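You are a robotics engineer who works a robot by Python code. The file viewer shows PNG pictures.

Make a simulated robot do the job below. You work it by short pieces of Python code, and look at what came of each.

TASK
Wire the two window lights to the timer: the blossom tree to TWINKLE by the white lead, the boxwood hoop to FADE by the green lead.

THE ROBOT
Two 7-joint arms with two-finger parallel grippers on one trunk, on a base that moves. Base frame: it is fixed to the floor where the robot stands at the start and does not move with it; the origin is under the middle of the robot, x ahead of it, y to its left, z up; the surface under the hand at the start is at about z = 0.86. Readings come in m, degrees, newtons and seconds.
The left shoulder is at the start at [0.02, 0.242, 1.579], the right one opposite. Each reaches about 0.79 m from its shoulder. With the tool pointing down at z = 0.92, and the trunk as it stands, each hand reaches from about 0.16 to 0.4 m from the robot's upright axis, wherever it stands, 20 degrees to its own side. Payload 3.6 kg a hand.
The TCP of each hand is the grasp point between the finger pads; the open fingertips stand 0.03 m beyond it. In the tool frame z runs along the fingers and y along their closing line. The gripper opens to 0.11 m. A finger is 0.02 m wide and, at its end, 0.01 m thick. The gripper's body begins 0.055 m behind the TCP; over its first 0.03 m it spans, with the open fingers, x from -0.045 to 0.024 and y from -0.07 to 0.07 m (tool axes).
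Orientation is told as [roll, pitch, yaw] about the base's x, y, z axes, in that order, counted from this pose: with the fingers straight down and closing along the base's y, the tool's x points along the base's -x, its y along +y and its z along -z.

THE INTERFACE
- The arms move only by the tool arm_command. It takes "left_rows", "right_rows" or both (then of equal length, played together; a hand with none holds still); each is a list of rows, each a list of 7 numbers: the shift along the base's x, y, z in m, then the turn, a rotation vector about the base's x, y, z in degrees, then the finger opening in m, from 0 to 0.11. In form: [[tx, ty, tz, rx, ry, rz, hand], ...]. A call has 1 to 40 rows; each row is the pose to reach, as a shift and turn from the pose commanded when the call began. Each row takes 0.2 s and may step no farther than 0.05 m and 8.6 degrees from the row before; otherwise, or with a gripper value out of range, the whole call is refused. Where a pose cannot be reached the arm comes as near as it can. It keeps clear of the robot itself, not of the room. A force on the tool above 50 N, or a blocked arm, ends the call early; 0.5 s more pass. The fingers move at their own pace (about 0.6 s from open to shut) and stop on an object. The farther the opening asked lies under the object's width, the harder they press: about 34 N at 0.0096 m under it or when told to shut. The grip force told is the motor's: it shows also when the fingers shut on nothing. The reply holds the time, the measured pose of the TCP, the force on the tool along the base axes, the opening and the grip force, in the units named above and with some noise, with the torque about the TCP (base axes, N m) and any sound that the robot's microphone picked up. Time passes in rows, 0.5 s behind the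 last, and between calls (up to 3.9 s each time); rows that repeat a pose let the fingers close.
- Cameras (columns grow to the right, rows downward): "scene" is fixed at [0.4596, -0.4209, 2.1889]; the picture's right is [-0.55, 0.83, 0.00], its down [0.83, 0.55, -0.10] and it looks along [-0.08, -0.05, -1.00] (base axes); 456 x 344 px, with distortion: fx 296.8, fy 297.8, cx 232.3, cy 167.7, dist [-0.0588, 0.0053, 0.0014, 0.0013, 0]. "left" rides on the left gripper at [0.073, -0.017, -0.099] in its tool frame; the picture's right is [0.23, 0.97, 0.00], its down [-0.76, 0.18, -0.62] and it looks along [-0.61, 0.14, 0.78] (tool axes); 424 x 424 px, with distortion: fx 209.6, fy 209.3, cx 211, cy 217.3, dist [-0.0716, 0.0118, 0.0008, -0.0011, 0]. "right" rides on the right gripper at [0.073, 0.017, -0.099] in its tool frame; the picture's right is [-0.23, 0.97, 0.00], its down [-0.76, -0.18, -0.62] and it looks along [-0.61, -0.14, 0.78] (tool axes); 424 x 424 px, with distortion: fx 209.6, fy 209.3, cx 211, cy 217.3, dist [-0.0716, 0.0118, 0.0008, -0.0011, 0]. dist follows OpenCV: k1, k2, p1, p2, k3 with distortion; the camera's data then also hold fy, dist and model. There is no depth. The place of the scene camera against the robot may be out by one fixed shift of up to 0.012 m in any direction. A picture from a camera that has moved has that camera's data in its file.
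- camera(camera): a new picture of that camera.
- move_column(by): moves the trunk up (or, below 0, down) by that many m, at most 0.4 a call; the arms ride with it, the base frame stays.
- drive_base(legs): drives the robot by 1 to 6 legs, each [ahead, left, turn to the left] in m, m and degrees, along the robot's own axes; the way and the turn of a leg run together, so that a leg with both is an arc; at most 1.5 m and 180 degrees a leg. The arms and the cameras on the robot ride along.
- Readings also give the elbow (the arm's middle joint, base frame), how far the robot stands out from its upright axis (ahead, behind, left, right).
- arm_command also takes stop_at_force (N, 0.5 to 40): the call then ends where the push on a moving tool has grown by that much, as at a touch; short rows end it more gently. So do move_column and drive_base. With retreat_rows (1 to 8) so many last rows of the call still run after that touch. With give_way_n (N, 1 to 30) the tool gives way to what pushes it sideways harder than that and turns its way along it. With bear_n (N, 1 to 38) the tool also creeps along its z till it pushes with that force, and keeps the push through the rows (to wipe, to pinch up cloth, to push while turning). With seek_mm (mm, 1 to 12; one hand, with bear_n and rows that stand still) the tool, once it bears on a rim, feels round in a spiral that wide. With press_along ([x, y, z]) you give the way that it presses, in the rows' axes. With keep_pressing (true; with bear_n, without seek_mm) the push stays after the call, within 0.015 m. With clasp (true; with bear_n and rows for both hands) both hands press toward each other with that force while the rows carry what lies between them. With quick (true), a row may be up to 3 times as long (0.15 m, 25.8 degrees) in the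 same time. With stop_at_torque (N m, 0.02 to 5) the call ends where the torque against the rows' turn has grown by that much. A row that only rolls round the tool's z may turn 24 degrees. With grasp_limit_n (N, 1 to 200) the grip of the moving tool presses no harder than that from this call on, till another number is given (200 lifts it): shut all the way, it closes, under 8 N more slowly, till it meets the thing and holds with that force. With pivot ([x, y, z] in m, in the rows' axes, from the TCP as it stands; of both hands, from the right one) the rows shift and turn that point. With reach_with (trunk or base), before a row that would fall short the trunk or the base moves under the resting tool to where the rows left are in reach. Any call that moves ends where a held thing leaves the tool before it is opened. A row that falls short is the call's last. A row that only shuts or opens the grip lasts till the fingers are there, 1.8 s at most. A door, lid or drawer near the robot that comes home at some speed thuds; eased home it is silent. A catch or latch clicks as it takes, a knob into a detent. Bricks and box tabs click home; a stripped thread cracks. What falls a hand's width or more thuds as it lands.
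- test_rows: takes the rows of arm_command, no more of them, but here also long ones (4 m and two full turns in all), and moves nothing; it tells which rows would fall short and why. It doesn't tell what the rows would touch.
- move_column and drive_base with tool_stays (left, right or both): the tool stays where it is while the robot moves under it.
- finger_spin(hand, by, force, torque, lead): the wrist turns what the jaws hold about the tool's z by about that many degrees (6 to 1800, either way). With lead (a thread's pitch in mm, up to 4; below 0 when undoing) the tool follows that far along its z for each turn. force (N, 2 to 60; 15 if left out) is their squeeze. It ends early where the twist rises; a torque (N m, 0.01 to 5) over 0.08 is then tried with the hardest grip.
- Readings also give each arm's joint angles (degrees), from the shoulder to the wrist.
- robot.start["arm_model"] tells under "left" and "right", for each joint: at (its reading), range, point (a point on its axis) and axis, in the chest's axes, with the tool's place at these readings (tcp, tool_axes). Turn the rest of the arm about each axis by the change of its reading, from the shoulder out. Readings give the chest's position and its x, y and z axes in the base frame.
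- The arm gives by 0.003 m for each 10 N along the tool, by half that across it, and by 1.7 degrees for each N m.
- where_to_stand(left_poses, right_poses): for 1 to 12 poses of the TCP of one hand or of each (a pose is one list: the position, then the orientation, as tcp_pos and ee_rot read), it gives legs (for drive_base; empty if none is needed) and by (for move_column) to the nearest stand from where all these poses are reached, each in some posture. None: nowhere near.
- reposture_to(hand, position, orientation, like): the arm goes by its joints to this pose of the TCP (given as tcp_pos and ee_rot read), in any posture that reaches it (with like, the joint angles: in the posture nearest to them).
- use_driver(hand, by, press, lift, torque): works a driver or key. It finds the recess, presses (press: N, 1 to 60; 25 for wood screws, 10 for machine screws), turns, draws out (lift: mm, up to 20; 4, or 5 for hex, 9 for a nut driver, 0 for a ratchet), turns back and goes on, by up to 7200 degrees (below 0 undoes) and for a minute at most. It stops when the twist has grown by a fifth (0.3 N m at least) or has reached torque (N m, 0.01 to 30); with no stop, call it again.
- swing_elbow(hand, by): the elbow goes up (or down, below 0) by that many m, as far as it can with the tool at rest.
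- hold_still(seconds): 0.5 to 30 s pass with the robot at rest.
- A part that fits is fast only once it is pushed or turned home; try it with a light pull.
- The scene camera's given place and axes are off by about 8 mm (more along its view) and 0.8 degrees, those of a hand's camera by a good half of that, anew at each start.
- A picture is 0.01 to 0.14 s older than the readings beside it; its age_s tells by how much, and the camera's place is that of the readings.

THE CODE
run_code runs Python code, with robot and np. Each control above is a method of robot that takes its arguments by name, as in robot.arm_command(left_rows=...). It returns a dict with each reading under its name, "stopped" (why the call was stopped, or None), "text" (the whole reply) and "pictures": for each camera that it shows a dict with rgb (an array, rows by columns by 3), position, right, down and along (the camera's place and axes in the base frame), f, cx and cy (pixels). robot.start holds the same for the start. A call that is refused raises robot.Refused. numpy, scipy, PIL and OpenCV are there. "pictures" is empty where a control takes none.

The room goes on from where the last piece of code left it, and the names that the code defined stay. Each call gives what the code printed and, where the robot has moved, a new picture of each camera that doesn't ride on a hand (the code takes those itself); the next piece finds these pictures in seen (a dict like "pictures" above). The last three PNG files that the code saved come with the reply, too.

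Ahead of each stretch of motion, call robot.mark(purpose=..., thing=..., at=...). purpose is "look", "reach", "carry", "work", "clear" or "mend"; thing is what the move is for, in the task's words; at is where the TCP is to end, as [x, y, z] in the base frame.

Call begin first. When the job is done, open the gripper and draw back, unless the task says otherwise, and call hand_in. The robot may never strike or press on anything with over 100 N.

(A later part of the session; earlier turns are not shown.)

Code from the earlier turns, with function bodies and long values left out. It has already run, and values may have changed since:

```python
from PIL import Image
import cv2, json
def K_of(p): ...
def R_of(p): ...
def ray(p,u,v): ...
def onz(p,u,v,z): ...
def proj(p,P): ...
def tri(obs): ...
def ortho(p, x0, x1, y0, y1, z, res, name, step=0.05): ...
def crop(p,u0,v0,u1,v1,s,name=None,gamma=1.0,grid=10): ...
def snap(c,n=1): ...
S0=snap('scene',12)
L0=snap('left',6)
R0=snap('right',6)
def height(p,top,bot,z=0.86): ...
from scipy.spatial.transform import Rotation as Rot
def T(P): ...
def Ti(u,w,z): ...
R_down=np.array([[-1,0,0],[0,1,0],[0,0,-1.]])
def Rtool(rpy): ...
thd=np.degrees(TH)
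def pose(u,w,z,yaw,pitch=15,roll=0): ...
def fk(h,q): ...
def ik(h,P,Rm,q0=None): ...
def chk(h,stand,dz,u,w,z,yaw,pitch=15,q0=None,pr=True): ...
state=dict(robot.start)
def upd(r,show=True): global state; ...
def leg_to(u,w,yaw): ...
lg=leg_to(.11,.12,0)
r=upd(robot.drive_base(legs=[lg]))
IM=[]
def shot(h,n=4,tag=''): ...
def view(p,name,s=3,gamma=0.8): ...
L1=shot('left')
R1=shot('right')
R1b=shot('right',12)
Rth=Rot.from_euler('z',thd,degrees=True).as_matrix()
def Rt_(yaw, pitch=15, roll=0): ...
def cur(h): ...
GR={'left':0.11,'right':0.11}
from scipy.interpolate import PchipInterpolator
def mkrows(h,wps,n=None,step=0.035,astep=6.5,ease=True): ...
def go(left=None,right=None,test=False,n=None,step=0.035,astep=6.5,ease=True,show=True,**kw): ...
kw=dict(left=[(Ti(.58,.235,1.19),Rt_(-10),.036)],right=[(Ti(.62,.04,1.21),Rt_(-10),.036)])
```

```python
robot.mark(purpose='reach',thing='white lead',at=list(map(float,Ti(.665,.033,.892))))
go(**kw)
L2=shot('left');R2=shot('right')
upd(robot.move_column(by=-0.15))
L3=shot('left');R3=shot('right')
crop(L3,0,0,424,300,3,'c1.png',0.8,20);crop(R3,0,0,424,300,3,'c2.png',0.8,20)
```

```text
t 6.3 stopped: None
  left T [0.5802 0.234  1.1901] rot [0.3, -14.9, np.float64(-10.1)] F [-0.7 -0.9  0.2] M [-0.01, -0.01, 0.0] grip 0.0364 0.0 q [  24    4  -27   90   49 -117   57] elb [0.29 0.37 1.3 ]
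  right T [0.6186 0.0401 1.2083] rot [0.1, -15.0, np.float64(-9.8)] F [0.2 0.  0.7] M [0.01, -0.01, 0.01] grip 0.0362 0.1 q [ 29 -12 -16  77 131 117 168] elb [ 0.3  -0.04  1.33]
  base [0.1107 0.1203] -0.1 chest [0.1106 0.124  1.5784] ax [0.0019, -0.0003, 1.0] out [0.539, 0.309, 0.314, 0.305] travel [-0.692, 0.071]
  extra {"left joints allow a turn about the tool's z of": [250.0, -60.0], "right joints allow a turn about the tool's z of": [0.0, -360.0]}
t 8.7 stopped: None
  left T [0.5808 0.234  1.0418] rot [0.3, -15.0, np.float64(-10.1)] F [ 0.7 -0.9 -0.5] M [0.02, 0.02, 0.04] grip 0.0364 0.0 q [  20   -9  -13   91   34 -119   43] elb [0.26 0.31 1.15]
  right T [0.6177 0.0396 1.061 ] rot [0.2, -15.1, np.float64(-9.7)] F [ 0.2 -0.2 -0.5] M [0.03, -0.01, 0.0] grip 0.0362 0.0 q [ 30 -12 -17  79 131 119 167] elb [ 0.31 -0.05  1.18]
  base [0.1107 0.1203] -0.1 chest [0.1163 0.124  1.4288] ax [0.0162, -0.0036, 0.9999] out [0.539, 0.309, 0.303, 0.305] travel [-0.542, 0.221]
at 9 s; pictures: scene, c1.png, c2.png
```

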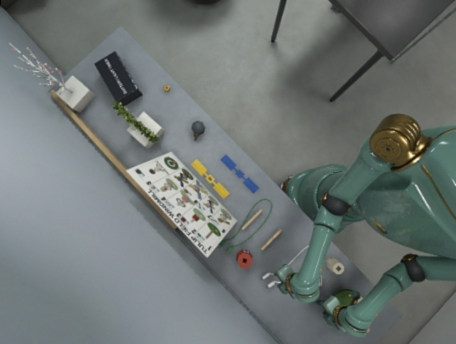

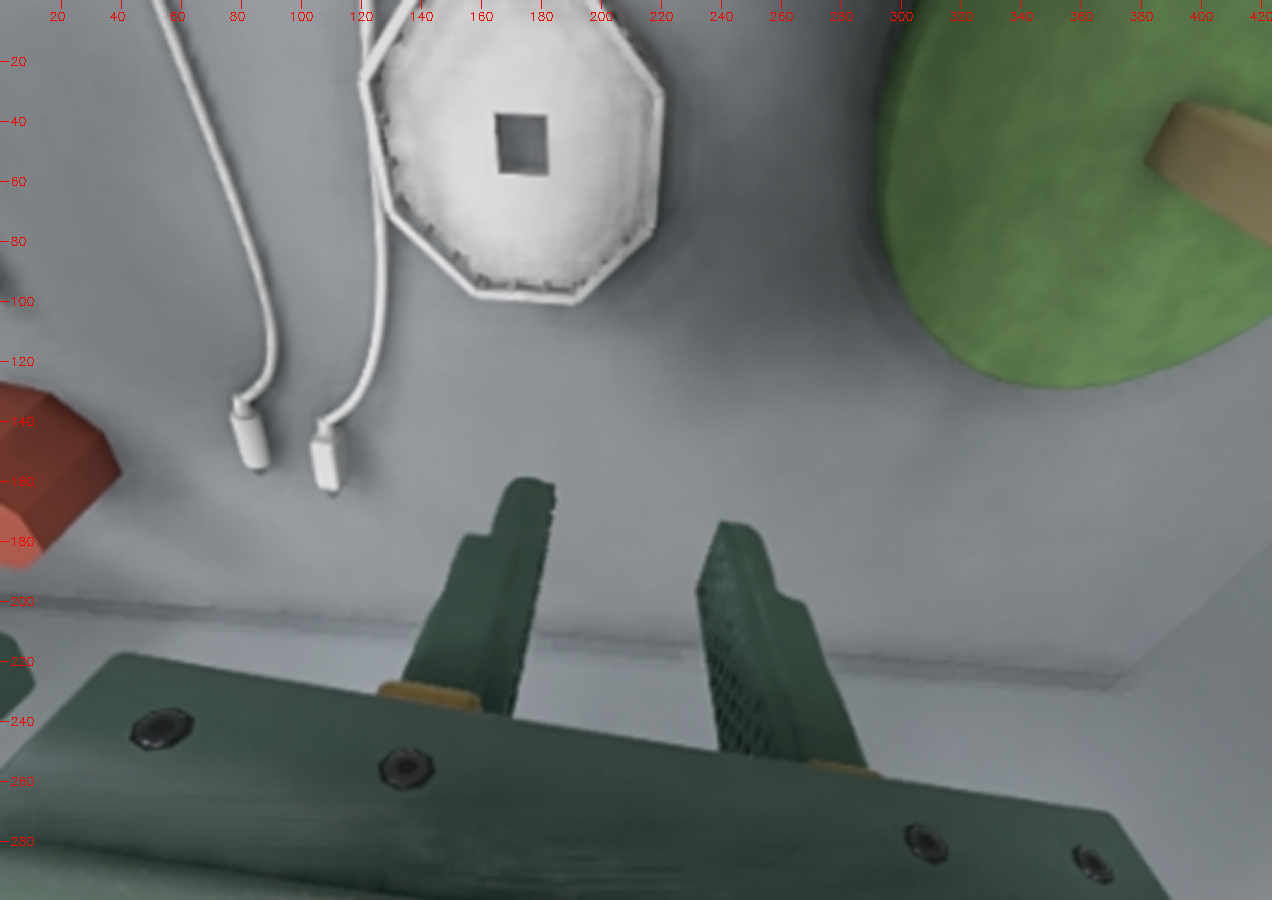

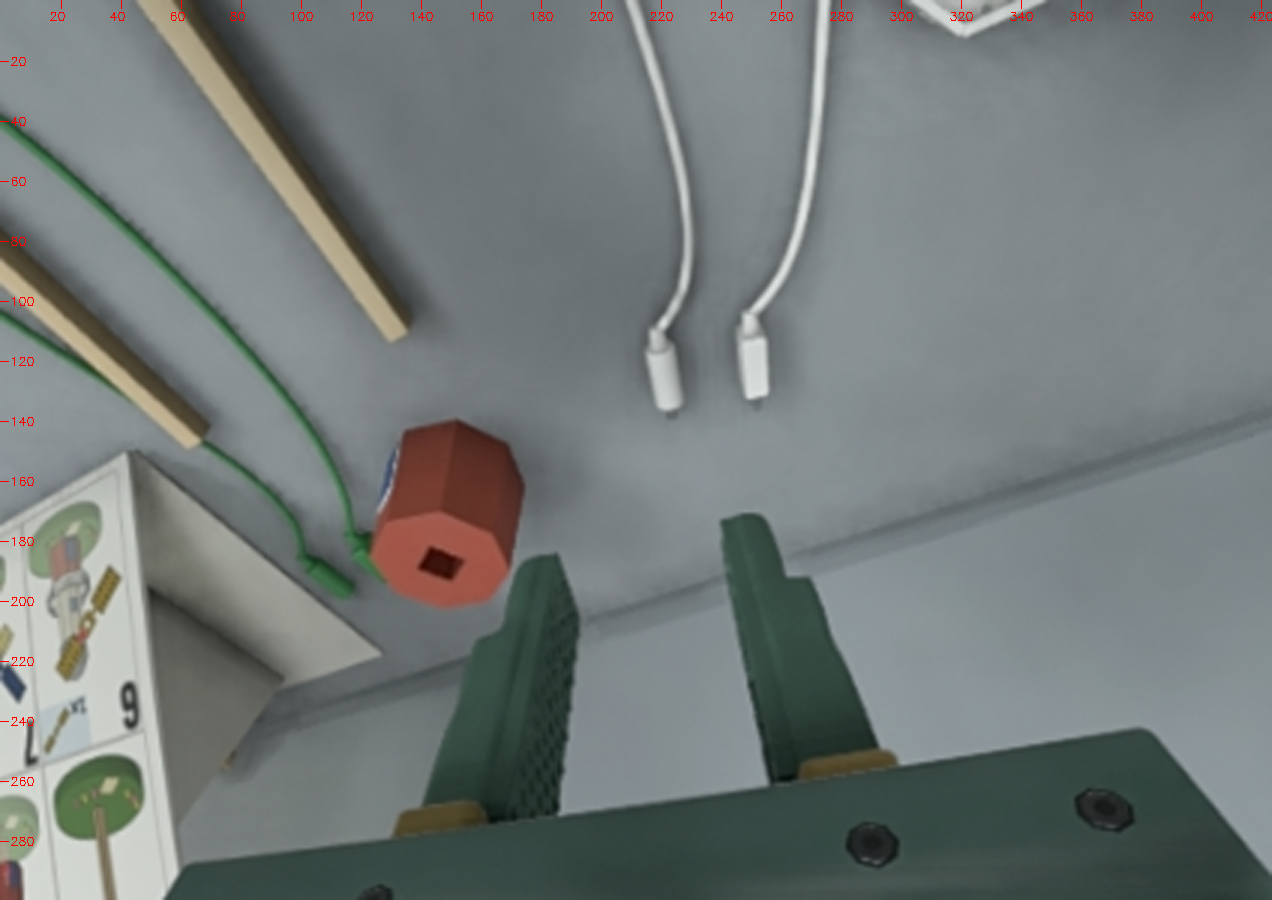

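```python
upd(robot.move_column(by=-0.11,tool_stays='left'))
R4=shot('right',8)
crop(R4,0,0,424,300,3,'c1.png',0.8,20)
crop(R4,180,110,300,210,10,'c2.png',0.8,10)
```

```text
t 9.4 stopped: None
  left T [0.581  0.2338 1.0413] rot [0.3, -14.9, np.float64(-10.1)] F [ 0.1 -0.9 -0.4] M [0.01, -0.02, -0.03] grip 0.0364 0.1 q [  20   -9  -13   91   34 -119   43] elb [0.26 0.31 1.15]
  right T [0.6173 0.0402 1.0572] rot [0.2, -15.0, np.float64(-9.7)] F [ 0.3  0.4 -0.2] M [0.03, 0.0, 0.02] grip 0.0362 0.0 q [ 29 -12 -16  79 131 118 168] elb [ 0.3  -0.05  1.17]
  base [0.1107 0.1203] -0.1 chest [0.1166 0.1239 1.4287] ax [0.0165, -0.0038, 0.9999] out [0.539, 0.309, 0.303, 0.305] travel [-0.54, 0.223]
  extra {'left hand out of reach, approached as far as the arm can': 'row 1'}
at 9 s; pictures: scene, c1.png, c2.png
```

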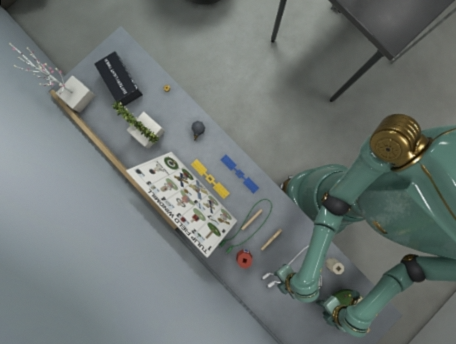

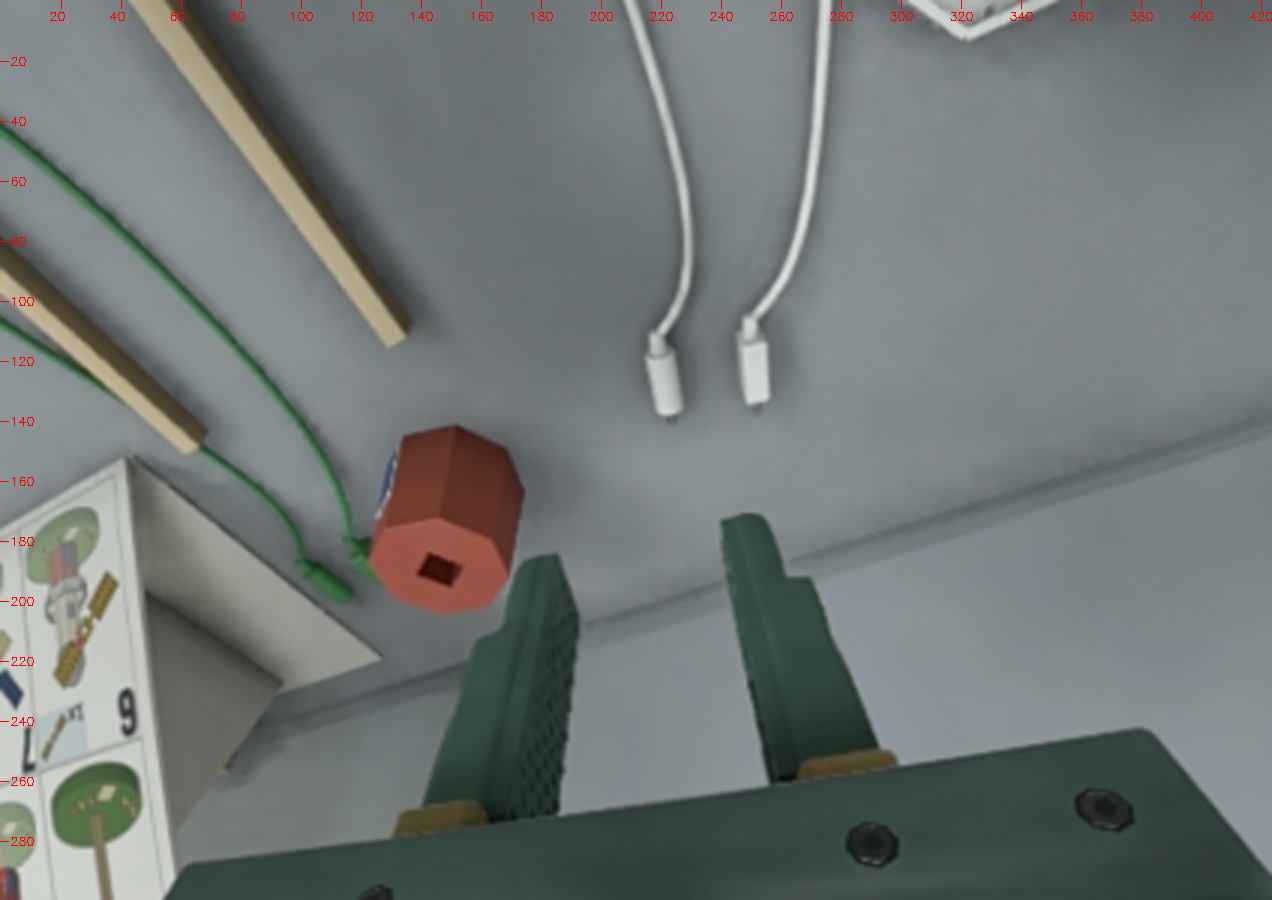

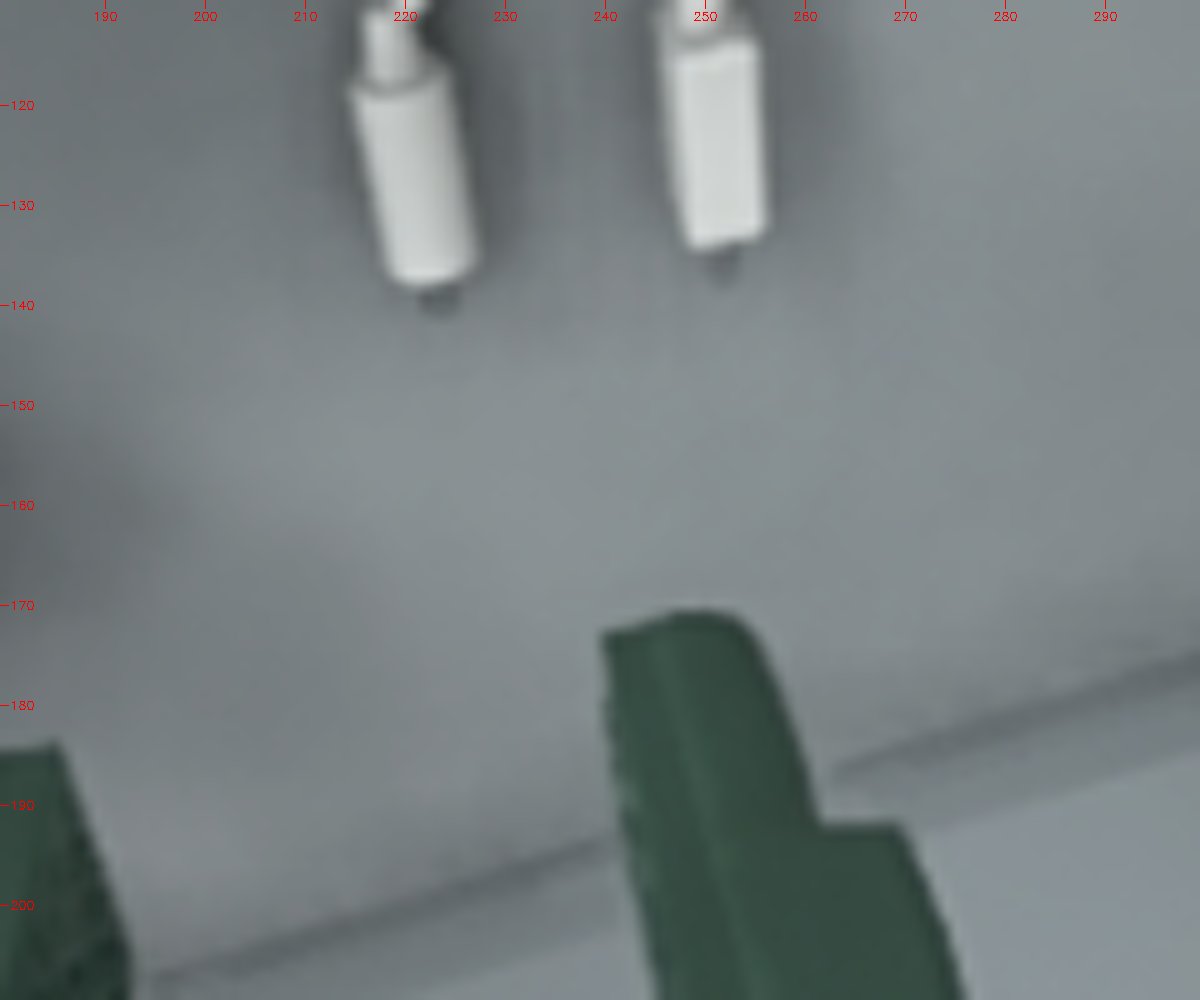

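```python
print(state['text'])
go(test=True,right=[(Ti(.66,.035,.892),Rt_(-10),.036)])
go(test=True,left=[(Ti(.58,.235,1.15),Rt_(-10),.036)])
for dz in (-.22,-.25,-.28):
    chk('right',(.125,.124,0),dz,.66,.035,.892,-10,q0=state['right_joint angles']); chk('left',(.125,.124,0),dz,.667,.077,.892,-10,q0=state['left_joint angles'])
```

```text
time: 9.4
left_tcp_pos: [0.618, 0.1016, 1.0413]
left_ee_rot: [0.3, -14.9, -22.7]
left_wrist_force: [-0.1, -0.9, -0.4]
left_moment: [0.01, -0.02, -0.03]
left_grip_width: 0.0364
left_gripper_force: 0.1
left_joint angles: [19.6, -9.0, -12.7, 91.2, 34.5, -118.7, 43.2]
left_elbow: [0.3226, 0.2464, 1.1474]
left hand out of reach, approached as far as the arm can: row 1
right_tcp_pos: [0.6112, -0.0953, 1.0572]
right_ee_rot: [0.2, -15.0, -22.3]
right_wrist_force: [0.4, 0.3, -0.2]
right_moment: [0.03, 0.0, 0.02]
right_grip_width: 0.0362
right_gripper_force: 0.0
right_joint angles: [29.3, -11.9, -16.5, 78.7, 130.8, 118.1, 167.6]
right_elbow: [0.2876, -0.1113, 1.174]
trunk travel left (down, up): [-0.54, 0.223]
robot x, y, heading: [0.1343, 0.0933, -12.7]
stands out: [0.539, 0.309, 0.303, 0.305]
chest position: [0.1408, 0.0955, 1.4287]
chest axes: [[0.9751, -0.2212, -0.0169], [0.2213, 0.9752, 0.0], [0.0165, -0.0038, 0.9999]]
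7 rows: right hand would fall short: row 2, 3, 4, 5, 6, 7 (row 2: the arm would meet the robot's body; short by 0.009 m and 0.0 degrees; the last pose is in reach with the trunk moved by -0.1 m; with reach_with the robot looks for a place from which the rows are in reach)
5 rows: every row is in reach
   right (0.66, 0.035, 0.892, -10) err 15.6 [ 33. -20.   7.  53. 133.  86. 169.] elbow [ 0.33 -0.01  1.13]
   left (0.667, 0.077, 0.892, -10) err 13.8 [ 58. -20. -88.  14.  75. -58.  49.] elbow [0.39 0.23 1.21]
   right (0.66, 0.035, 0.892, -10) err 7.6 [ 32. -20.   3.  59. 130.  93. 169.] elbow [ 0.33 -0.01  1.1 ]
   left (0.667, 0.077, 0.892, -10) err 3.2 [ 61. -20. -85.  16.  76. -64.  50.] elbow [0.39 0.23 1.19]
   right (0.66, 0.035, 0.892, -10) err 0.0 [ 33. -19.  -1.  63. 128. 100. 169.] elbow [ 0.33 -0.01  1.07]
   left (0.667, 0.077, 0.892, -10) err 0.0 [ 52. -20. -37.  30.  34. -82.  51.] elbow [0.38 0.24 1.14]
at 9 s; pictures: scene
```

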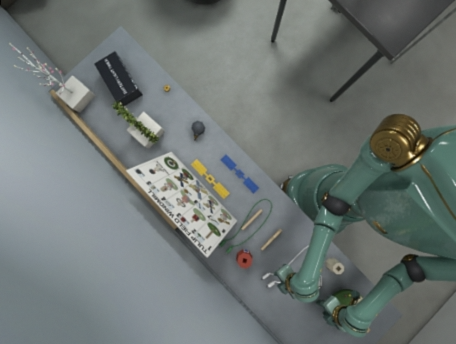

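```python
kw=dict(left=[(Ti(.60,.245,1.135),Rt_(-10),.036)],right=[(Ti(.635,.035,1.085),Rt_(-10),.036)])
t=go(test=True,**kw)
if 'every row' in t:
    go(**kw)
    upd(robot.move_column(by=-0.13))
    R5=shot('right',8);L5=shot('left',8)
    crop(R5,0,0,424,300,3,'c1.png',0.8,20)
    crop(R5,170,90,290,220,9,'c2.png',0.8,10)
    crop(L5,0,0,424,300,3,'c3.png',0.8,20)
```

```text
5 rows: every row is in reach
t 10.9 stopped: None
  left T [0.5997 0.2457 1.1351] rot [0.1, -15.2, np.float64(-10.2)] F [-0.8 -0.5 -0.8] M [-0.01, -0.02, 0.0] grip 0.0364 0.1 q [  29  -12   -9   97   50 -144   56] elb [0.31 0.3  1.17]
  right T [0.6377 0.0352 1.0852] rot [0.3, -14.9, np.float64(-10.2)] F [ 0.4  0.2 -0.4] M [-0.02, 0.02, 0.0] grip 0.0362 0.1 q [ 34 -12 -16  77 130 123 165] elb [ 0.33 -0.05  1.19]
  base [0.1107 0.1203] -0.1 chest [0.117  0.1241 1.4276] ax [0.017, -0.0037, 0.9998] out [0.558, 0.309, 0.305, 0.305] travel [-0.54, 0.223]
  extra {"left joints allow a turn about the tool's z of": [250.0, 0.0], "right joints allow a turn about the tool's z of": [10.0, -360.0]}
t 13.0 stopped: None
  left T [0.5999 0.2454 1.0039] rot [-0.4, -14.9, np.float64(-10.0)] F [ 0.9 -0.2 -0.2] M [-0.05, -0.02, 0.0] grip 0.0364 0.1 q [  30  -11  -10  101   55 -150   61] elb [0.31 0.3  1.03]
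  right T [0.6356 0.0351 0.9576] rot [0.3, -15.0, np.float64(-10.2)] F [-0.3 -1.6  0. ] M [0.01, 0.01, 0.01] grip 0.0362 0.0 q [ 34 -10 -18  83 128 127 164] elb [ 0.33 -0.05  1.04]
  base [0.1107 0.1203] -0.1 chest [0.1362 0.1229 1.295 ] ax [0.0657, -0.0148, 0.9977] out [0.557, 0.309, 0.305, 0.304] travel [-0.41, 0.353]
at 13 s; pictures: scene, c1.png, c2.png, c3.png
```

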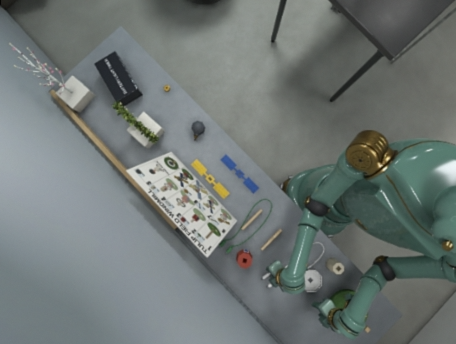

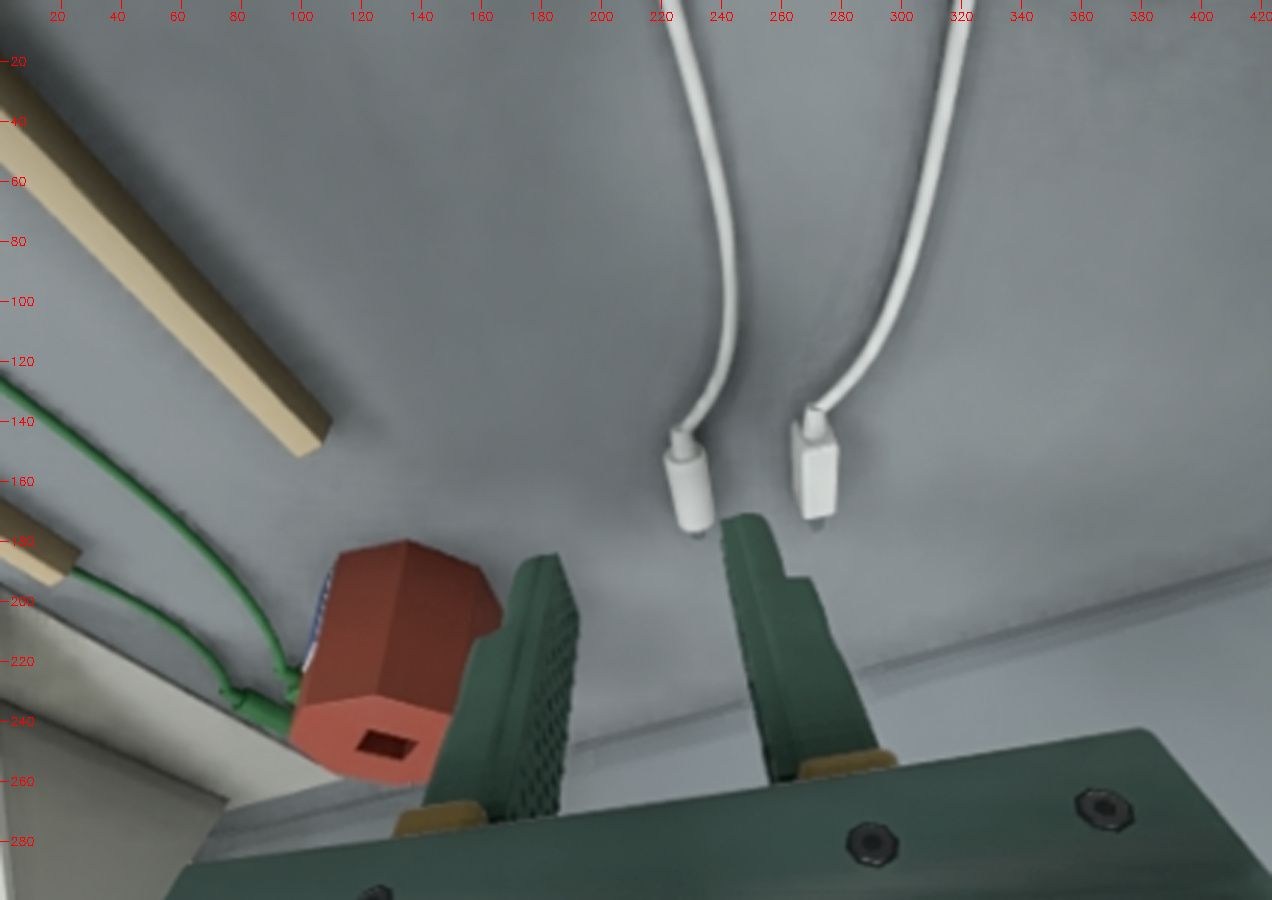

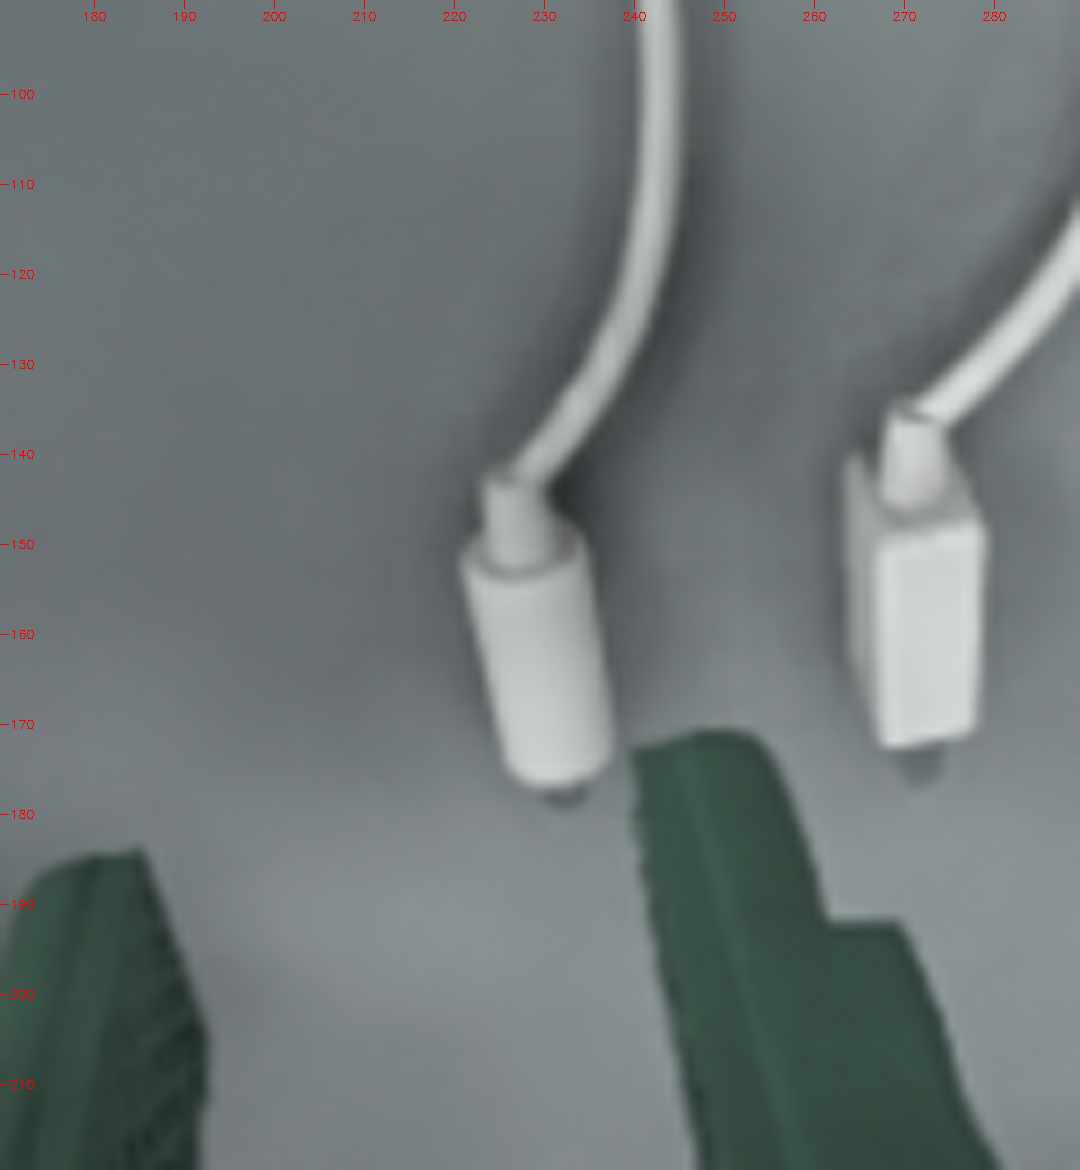

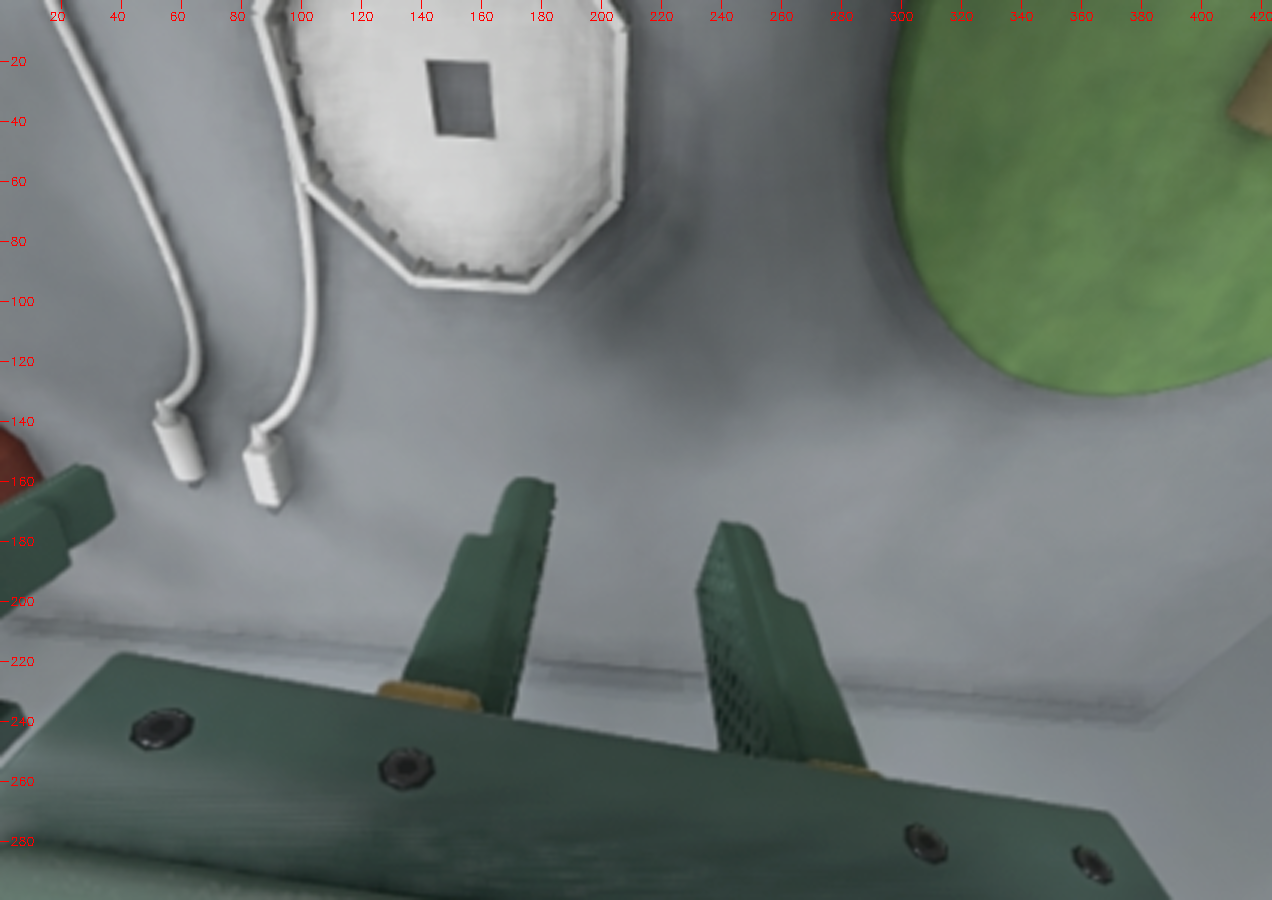

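```python
for p,h in ((L0,'left'),(R0,'right')):
    p['h']=h; p['tcp']=np.array(robot.start[h+'_tcp_pos']); p['rot']=np.array(robot.start[h+'_ee_rot']); p['grip']=.11
S0['h']='scene'
V=dict(S0=S0,R0=R0,R1=R1b,R2=R2,R3=R3,R5=R5,L0=L0,L1=L1,L2=L2,L3=L3,L5=L5)
def montage(items,name,half=14,s=9,cols=5,gamma=0.8):
    tiles=[]
    for lab,p,uv in items:
        u,v=int(round(uv[0])),int(round(uv[1]))
        a=np.pad(p['rgb'],((60,60),(60,60),(0,0)))[v+60-half:v+60+half+1,u+60-half:u+60+half+1]
        a=a.astype(float); a=(255*(a/255)**gamma); lo,hi=np.percentile(a,[0.5,99.5]); a=np.clip((a-lo)/(hi-lo+1e-6)*235+10,0,255).astype(np.uint8)
        im=np.ascontiguousarray(cv2.resize(a,None,fx=s,fy=s,interpolation=cv2.INTER_CUBIC))
        for k in range(u-half,u+half+1):
            c=int((k-u+half+.5)*s)
            if k%5==0: cv2.line(im,(c,0),(c,7),(255,0,0),1); cv2.putText(im,str(k),(c-11,18),0,0.35,(255,0,0),1)
        for k in range(v-half,v+half+1):
            c=int((k-v+half+.5)*s)
            if k%5==0: cv2.line(im,(0,c),(7,c),(255,0,0),1); cv2.putText(im,str(k),(8,c+4),0,0.35,(255,0,0),1)
        cv2.drawMarker(im,(int((uv[0]-u+half+.5)*s),int((uv[1]-v+half+.5)*s)),(255,255,0),0,9,1)
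        cv2.putText(im,f'{lab} {uv[0]:.1f},{uv[1]:.1f}',(30,im.shape[0]-6),0,0.45,(0,255,255),1)
        im[-1]=0;im[:,-1]=0; tiles.append(im)
    while len(tiles)%cols: tiles.append(np.zeros_like(tiles[0]))
    Image.fromarray(np.vstack([np.hstack(tiles[i:i+cols]) for i in range(0,len(tiles),cols)])).save(name)
OB={'red':dict(S0=(244.3,260.2),R0=(276,228.7),R1=(288,197.5),R3=(146.5,187.5),R5=(128.5,247.3),L1=(22.5,183)),
'gal':dict(S0=(310.2,280),L0=(173.2,193.3),R0=(406.7,160.3),L1=(184.7,127),L3=(173.3,47.5),L5=(153,32.7)),
'Atop':dict(S0=(270.7,284.2),R1=(359.3,169.3),R3=(251,122),R5=(272.8,160.5),L3=(107.5,155),L5=(87,160)),
'stick':dict(S0=(261.7,249),L0=(50.8,174.3),R0=(289.7,185),R1=(293.3,146.7),R3=(132.3,112),R5=(103,149.7),L1=(46,133.7))}
def guess(nm):
    X,_=tri([(V[k],*uv) for k,uv in OB[nm].items()]); out=[]
    for k,p in V.items():
        uv=OB[nm].get(k)
        if uv is None:
            uv=proj(p,X)[0]
            if not(0<uv[0]<424 and 0<uv[1]<260): continue
            out.append((nm+k+'?',p,uv))
        else: out.append((nm+k,p,uv))
    return out
montage(guess('red')+guess('gal'),'c1.png')
montage(guess('Atop')+guess('stick'),'c2.png')
GP={'R':{'fa-':(R0,(136.5,194.7)),'fb-':(R0,(147,214)),'fa+':(R0,(296,162)),'fb+':(R0,(295.5,186)),'ga-':(R5,(185.3,183.7)),'gb-':(R5,(192.7,206)),'ga+':(R5,(239.7,172.7)),'s1-':(R5,(68.8,306.7)),'s2-':(R5,(123.5,301.3)),'s2+':(R5,(290.3,281)),'s1+':(R5,(367.5,269.3))},
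'L':{'fa-':(L0,(127.7,149.5)),'fb-':(L0,(127.5,175)),'fa+':(L0,(288.5,184.5)),'fb+':(L0,(278,205)),'ga-':(L5,(184.5,161)),'ga+':(L5,(239.3,173)),'gb+':(L5,(231.5,196)),'s1-':(L5,(53.5,242.3)),'s2-':(L5,(135,255.7)),'s2+':(L5,(308.3,280.7)),'s1+':(L5,(363.7,287.3))}}
montage([(h+k,p,uv) for h in GP for k,(p,uv) in GP[h].items()],'c3.png',gamma=0.5)
```

```text
at 13 s; pictures: c1.png, c2.png, c3.png
```

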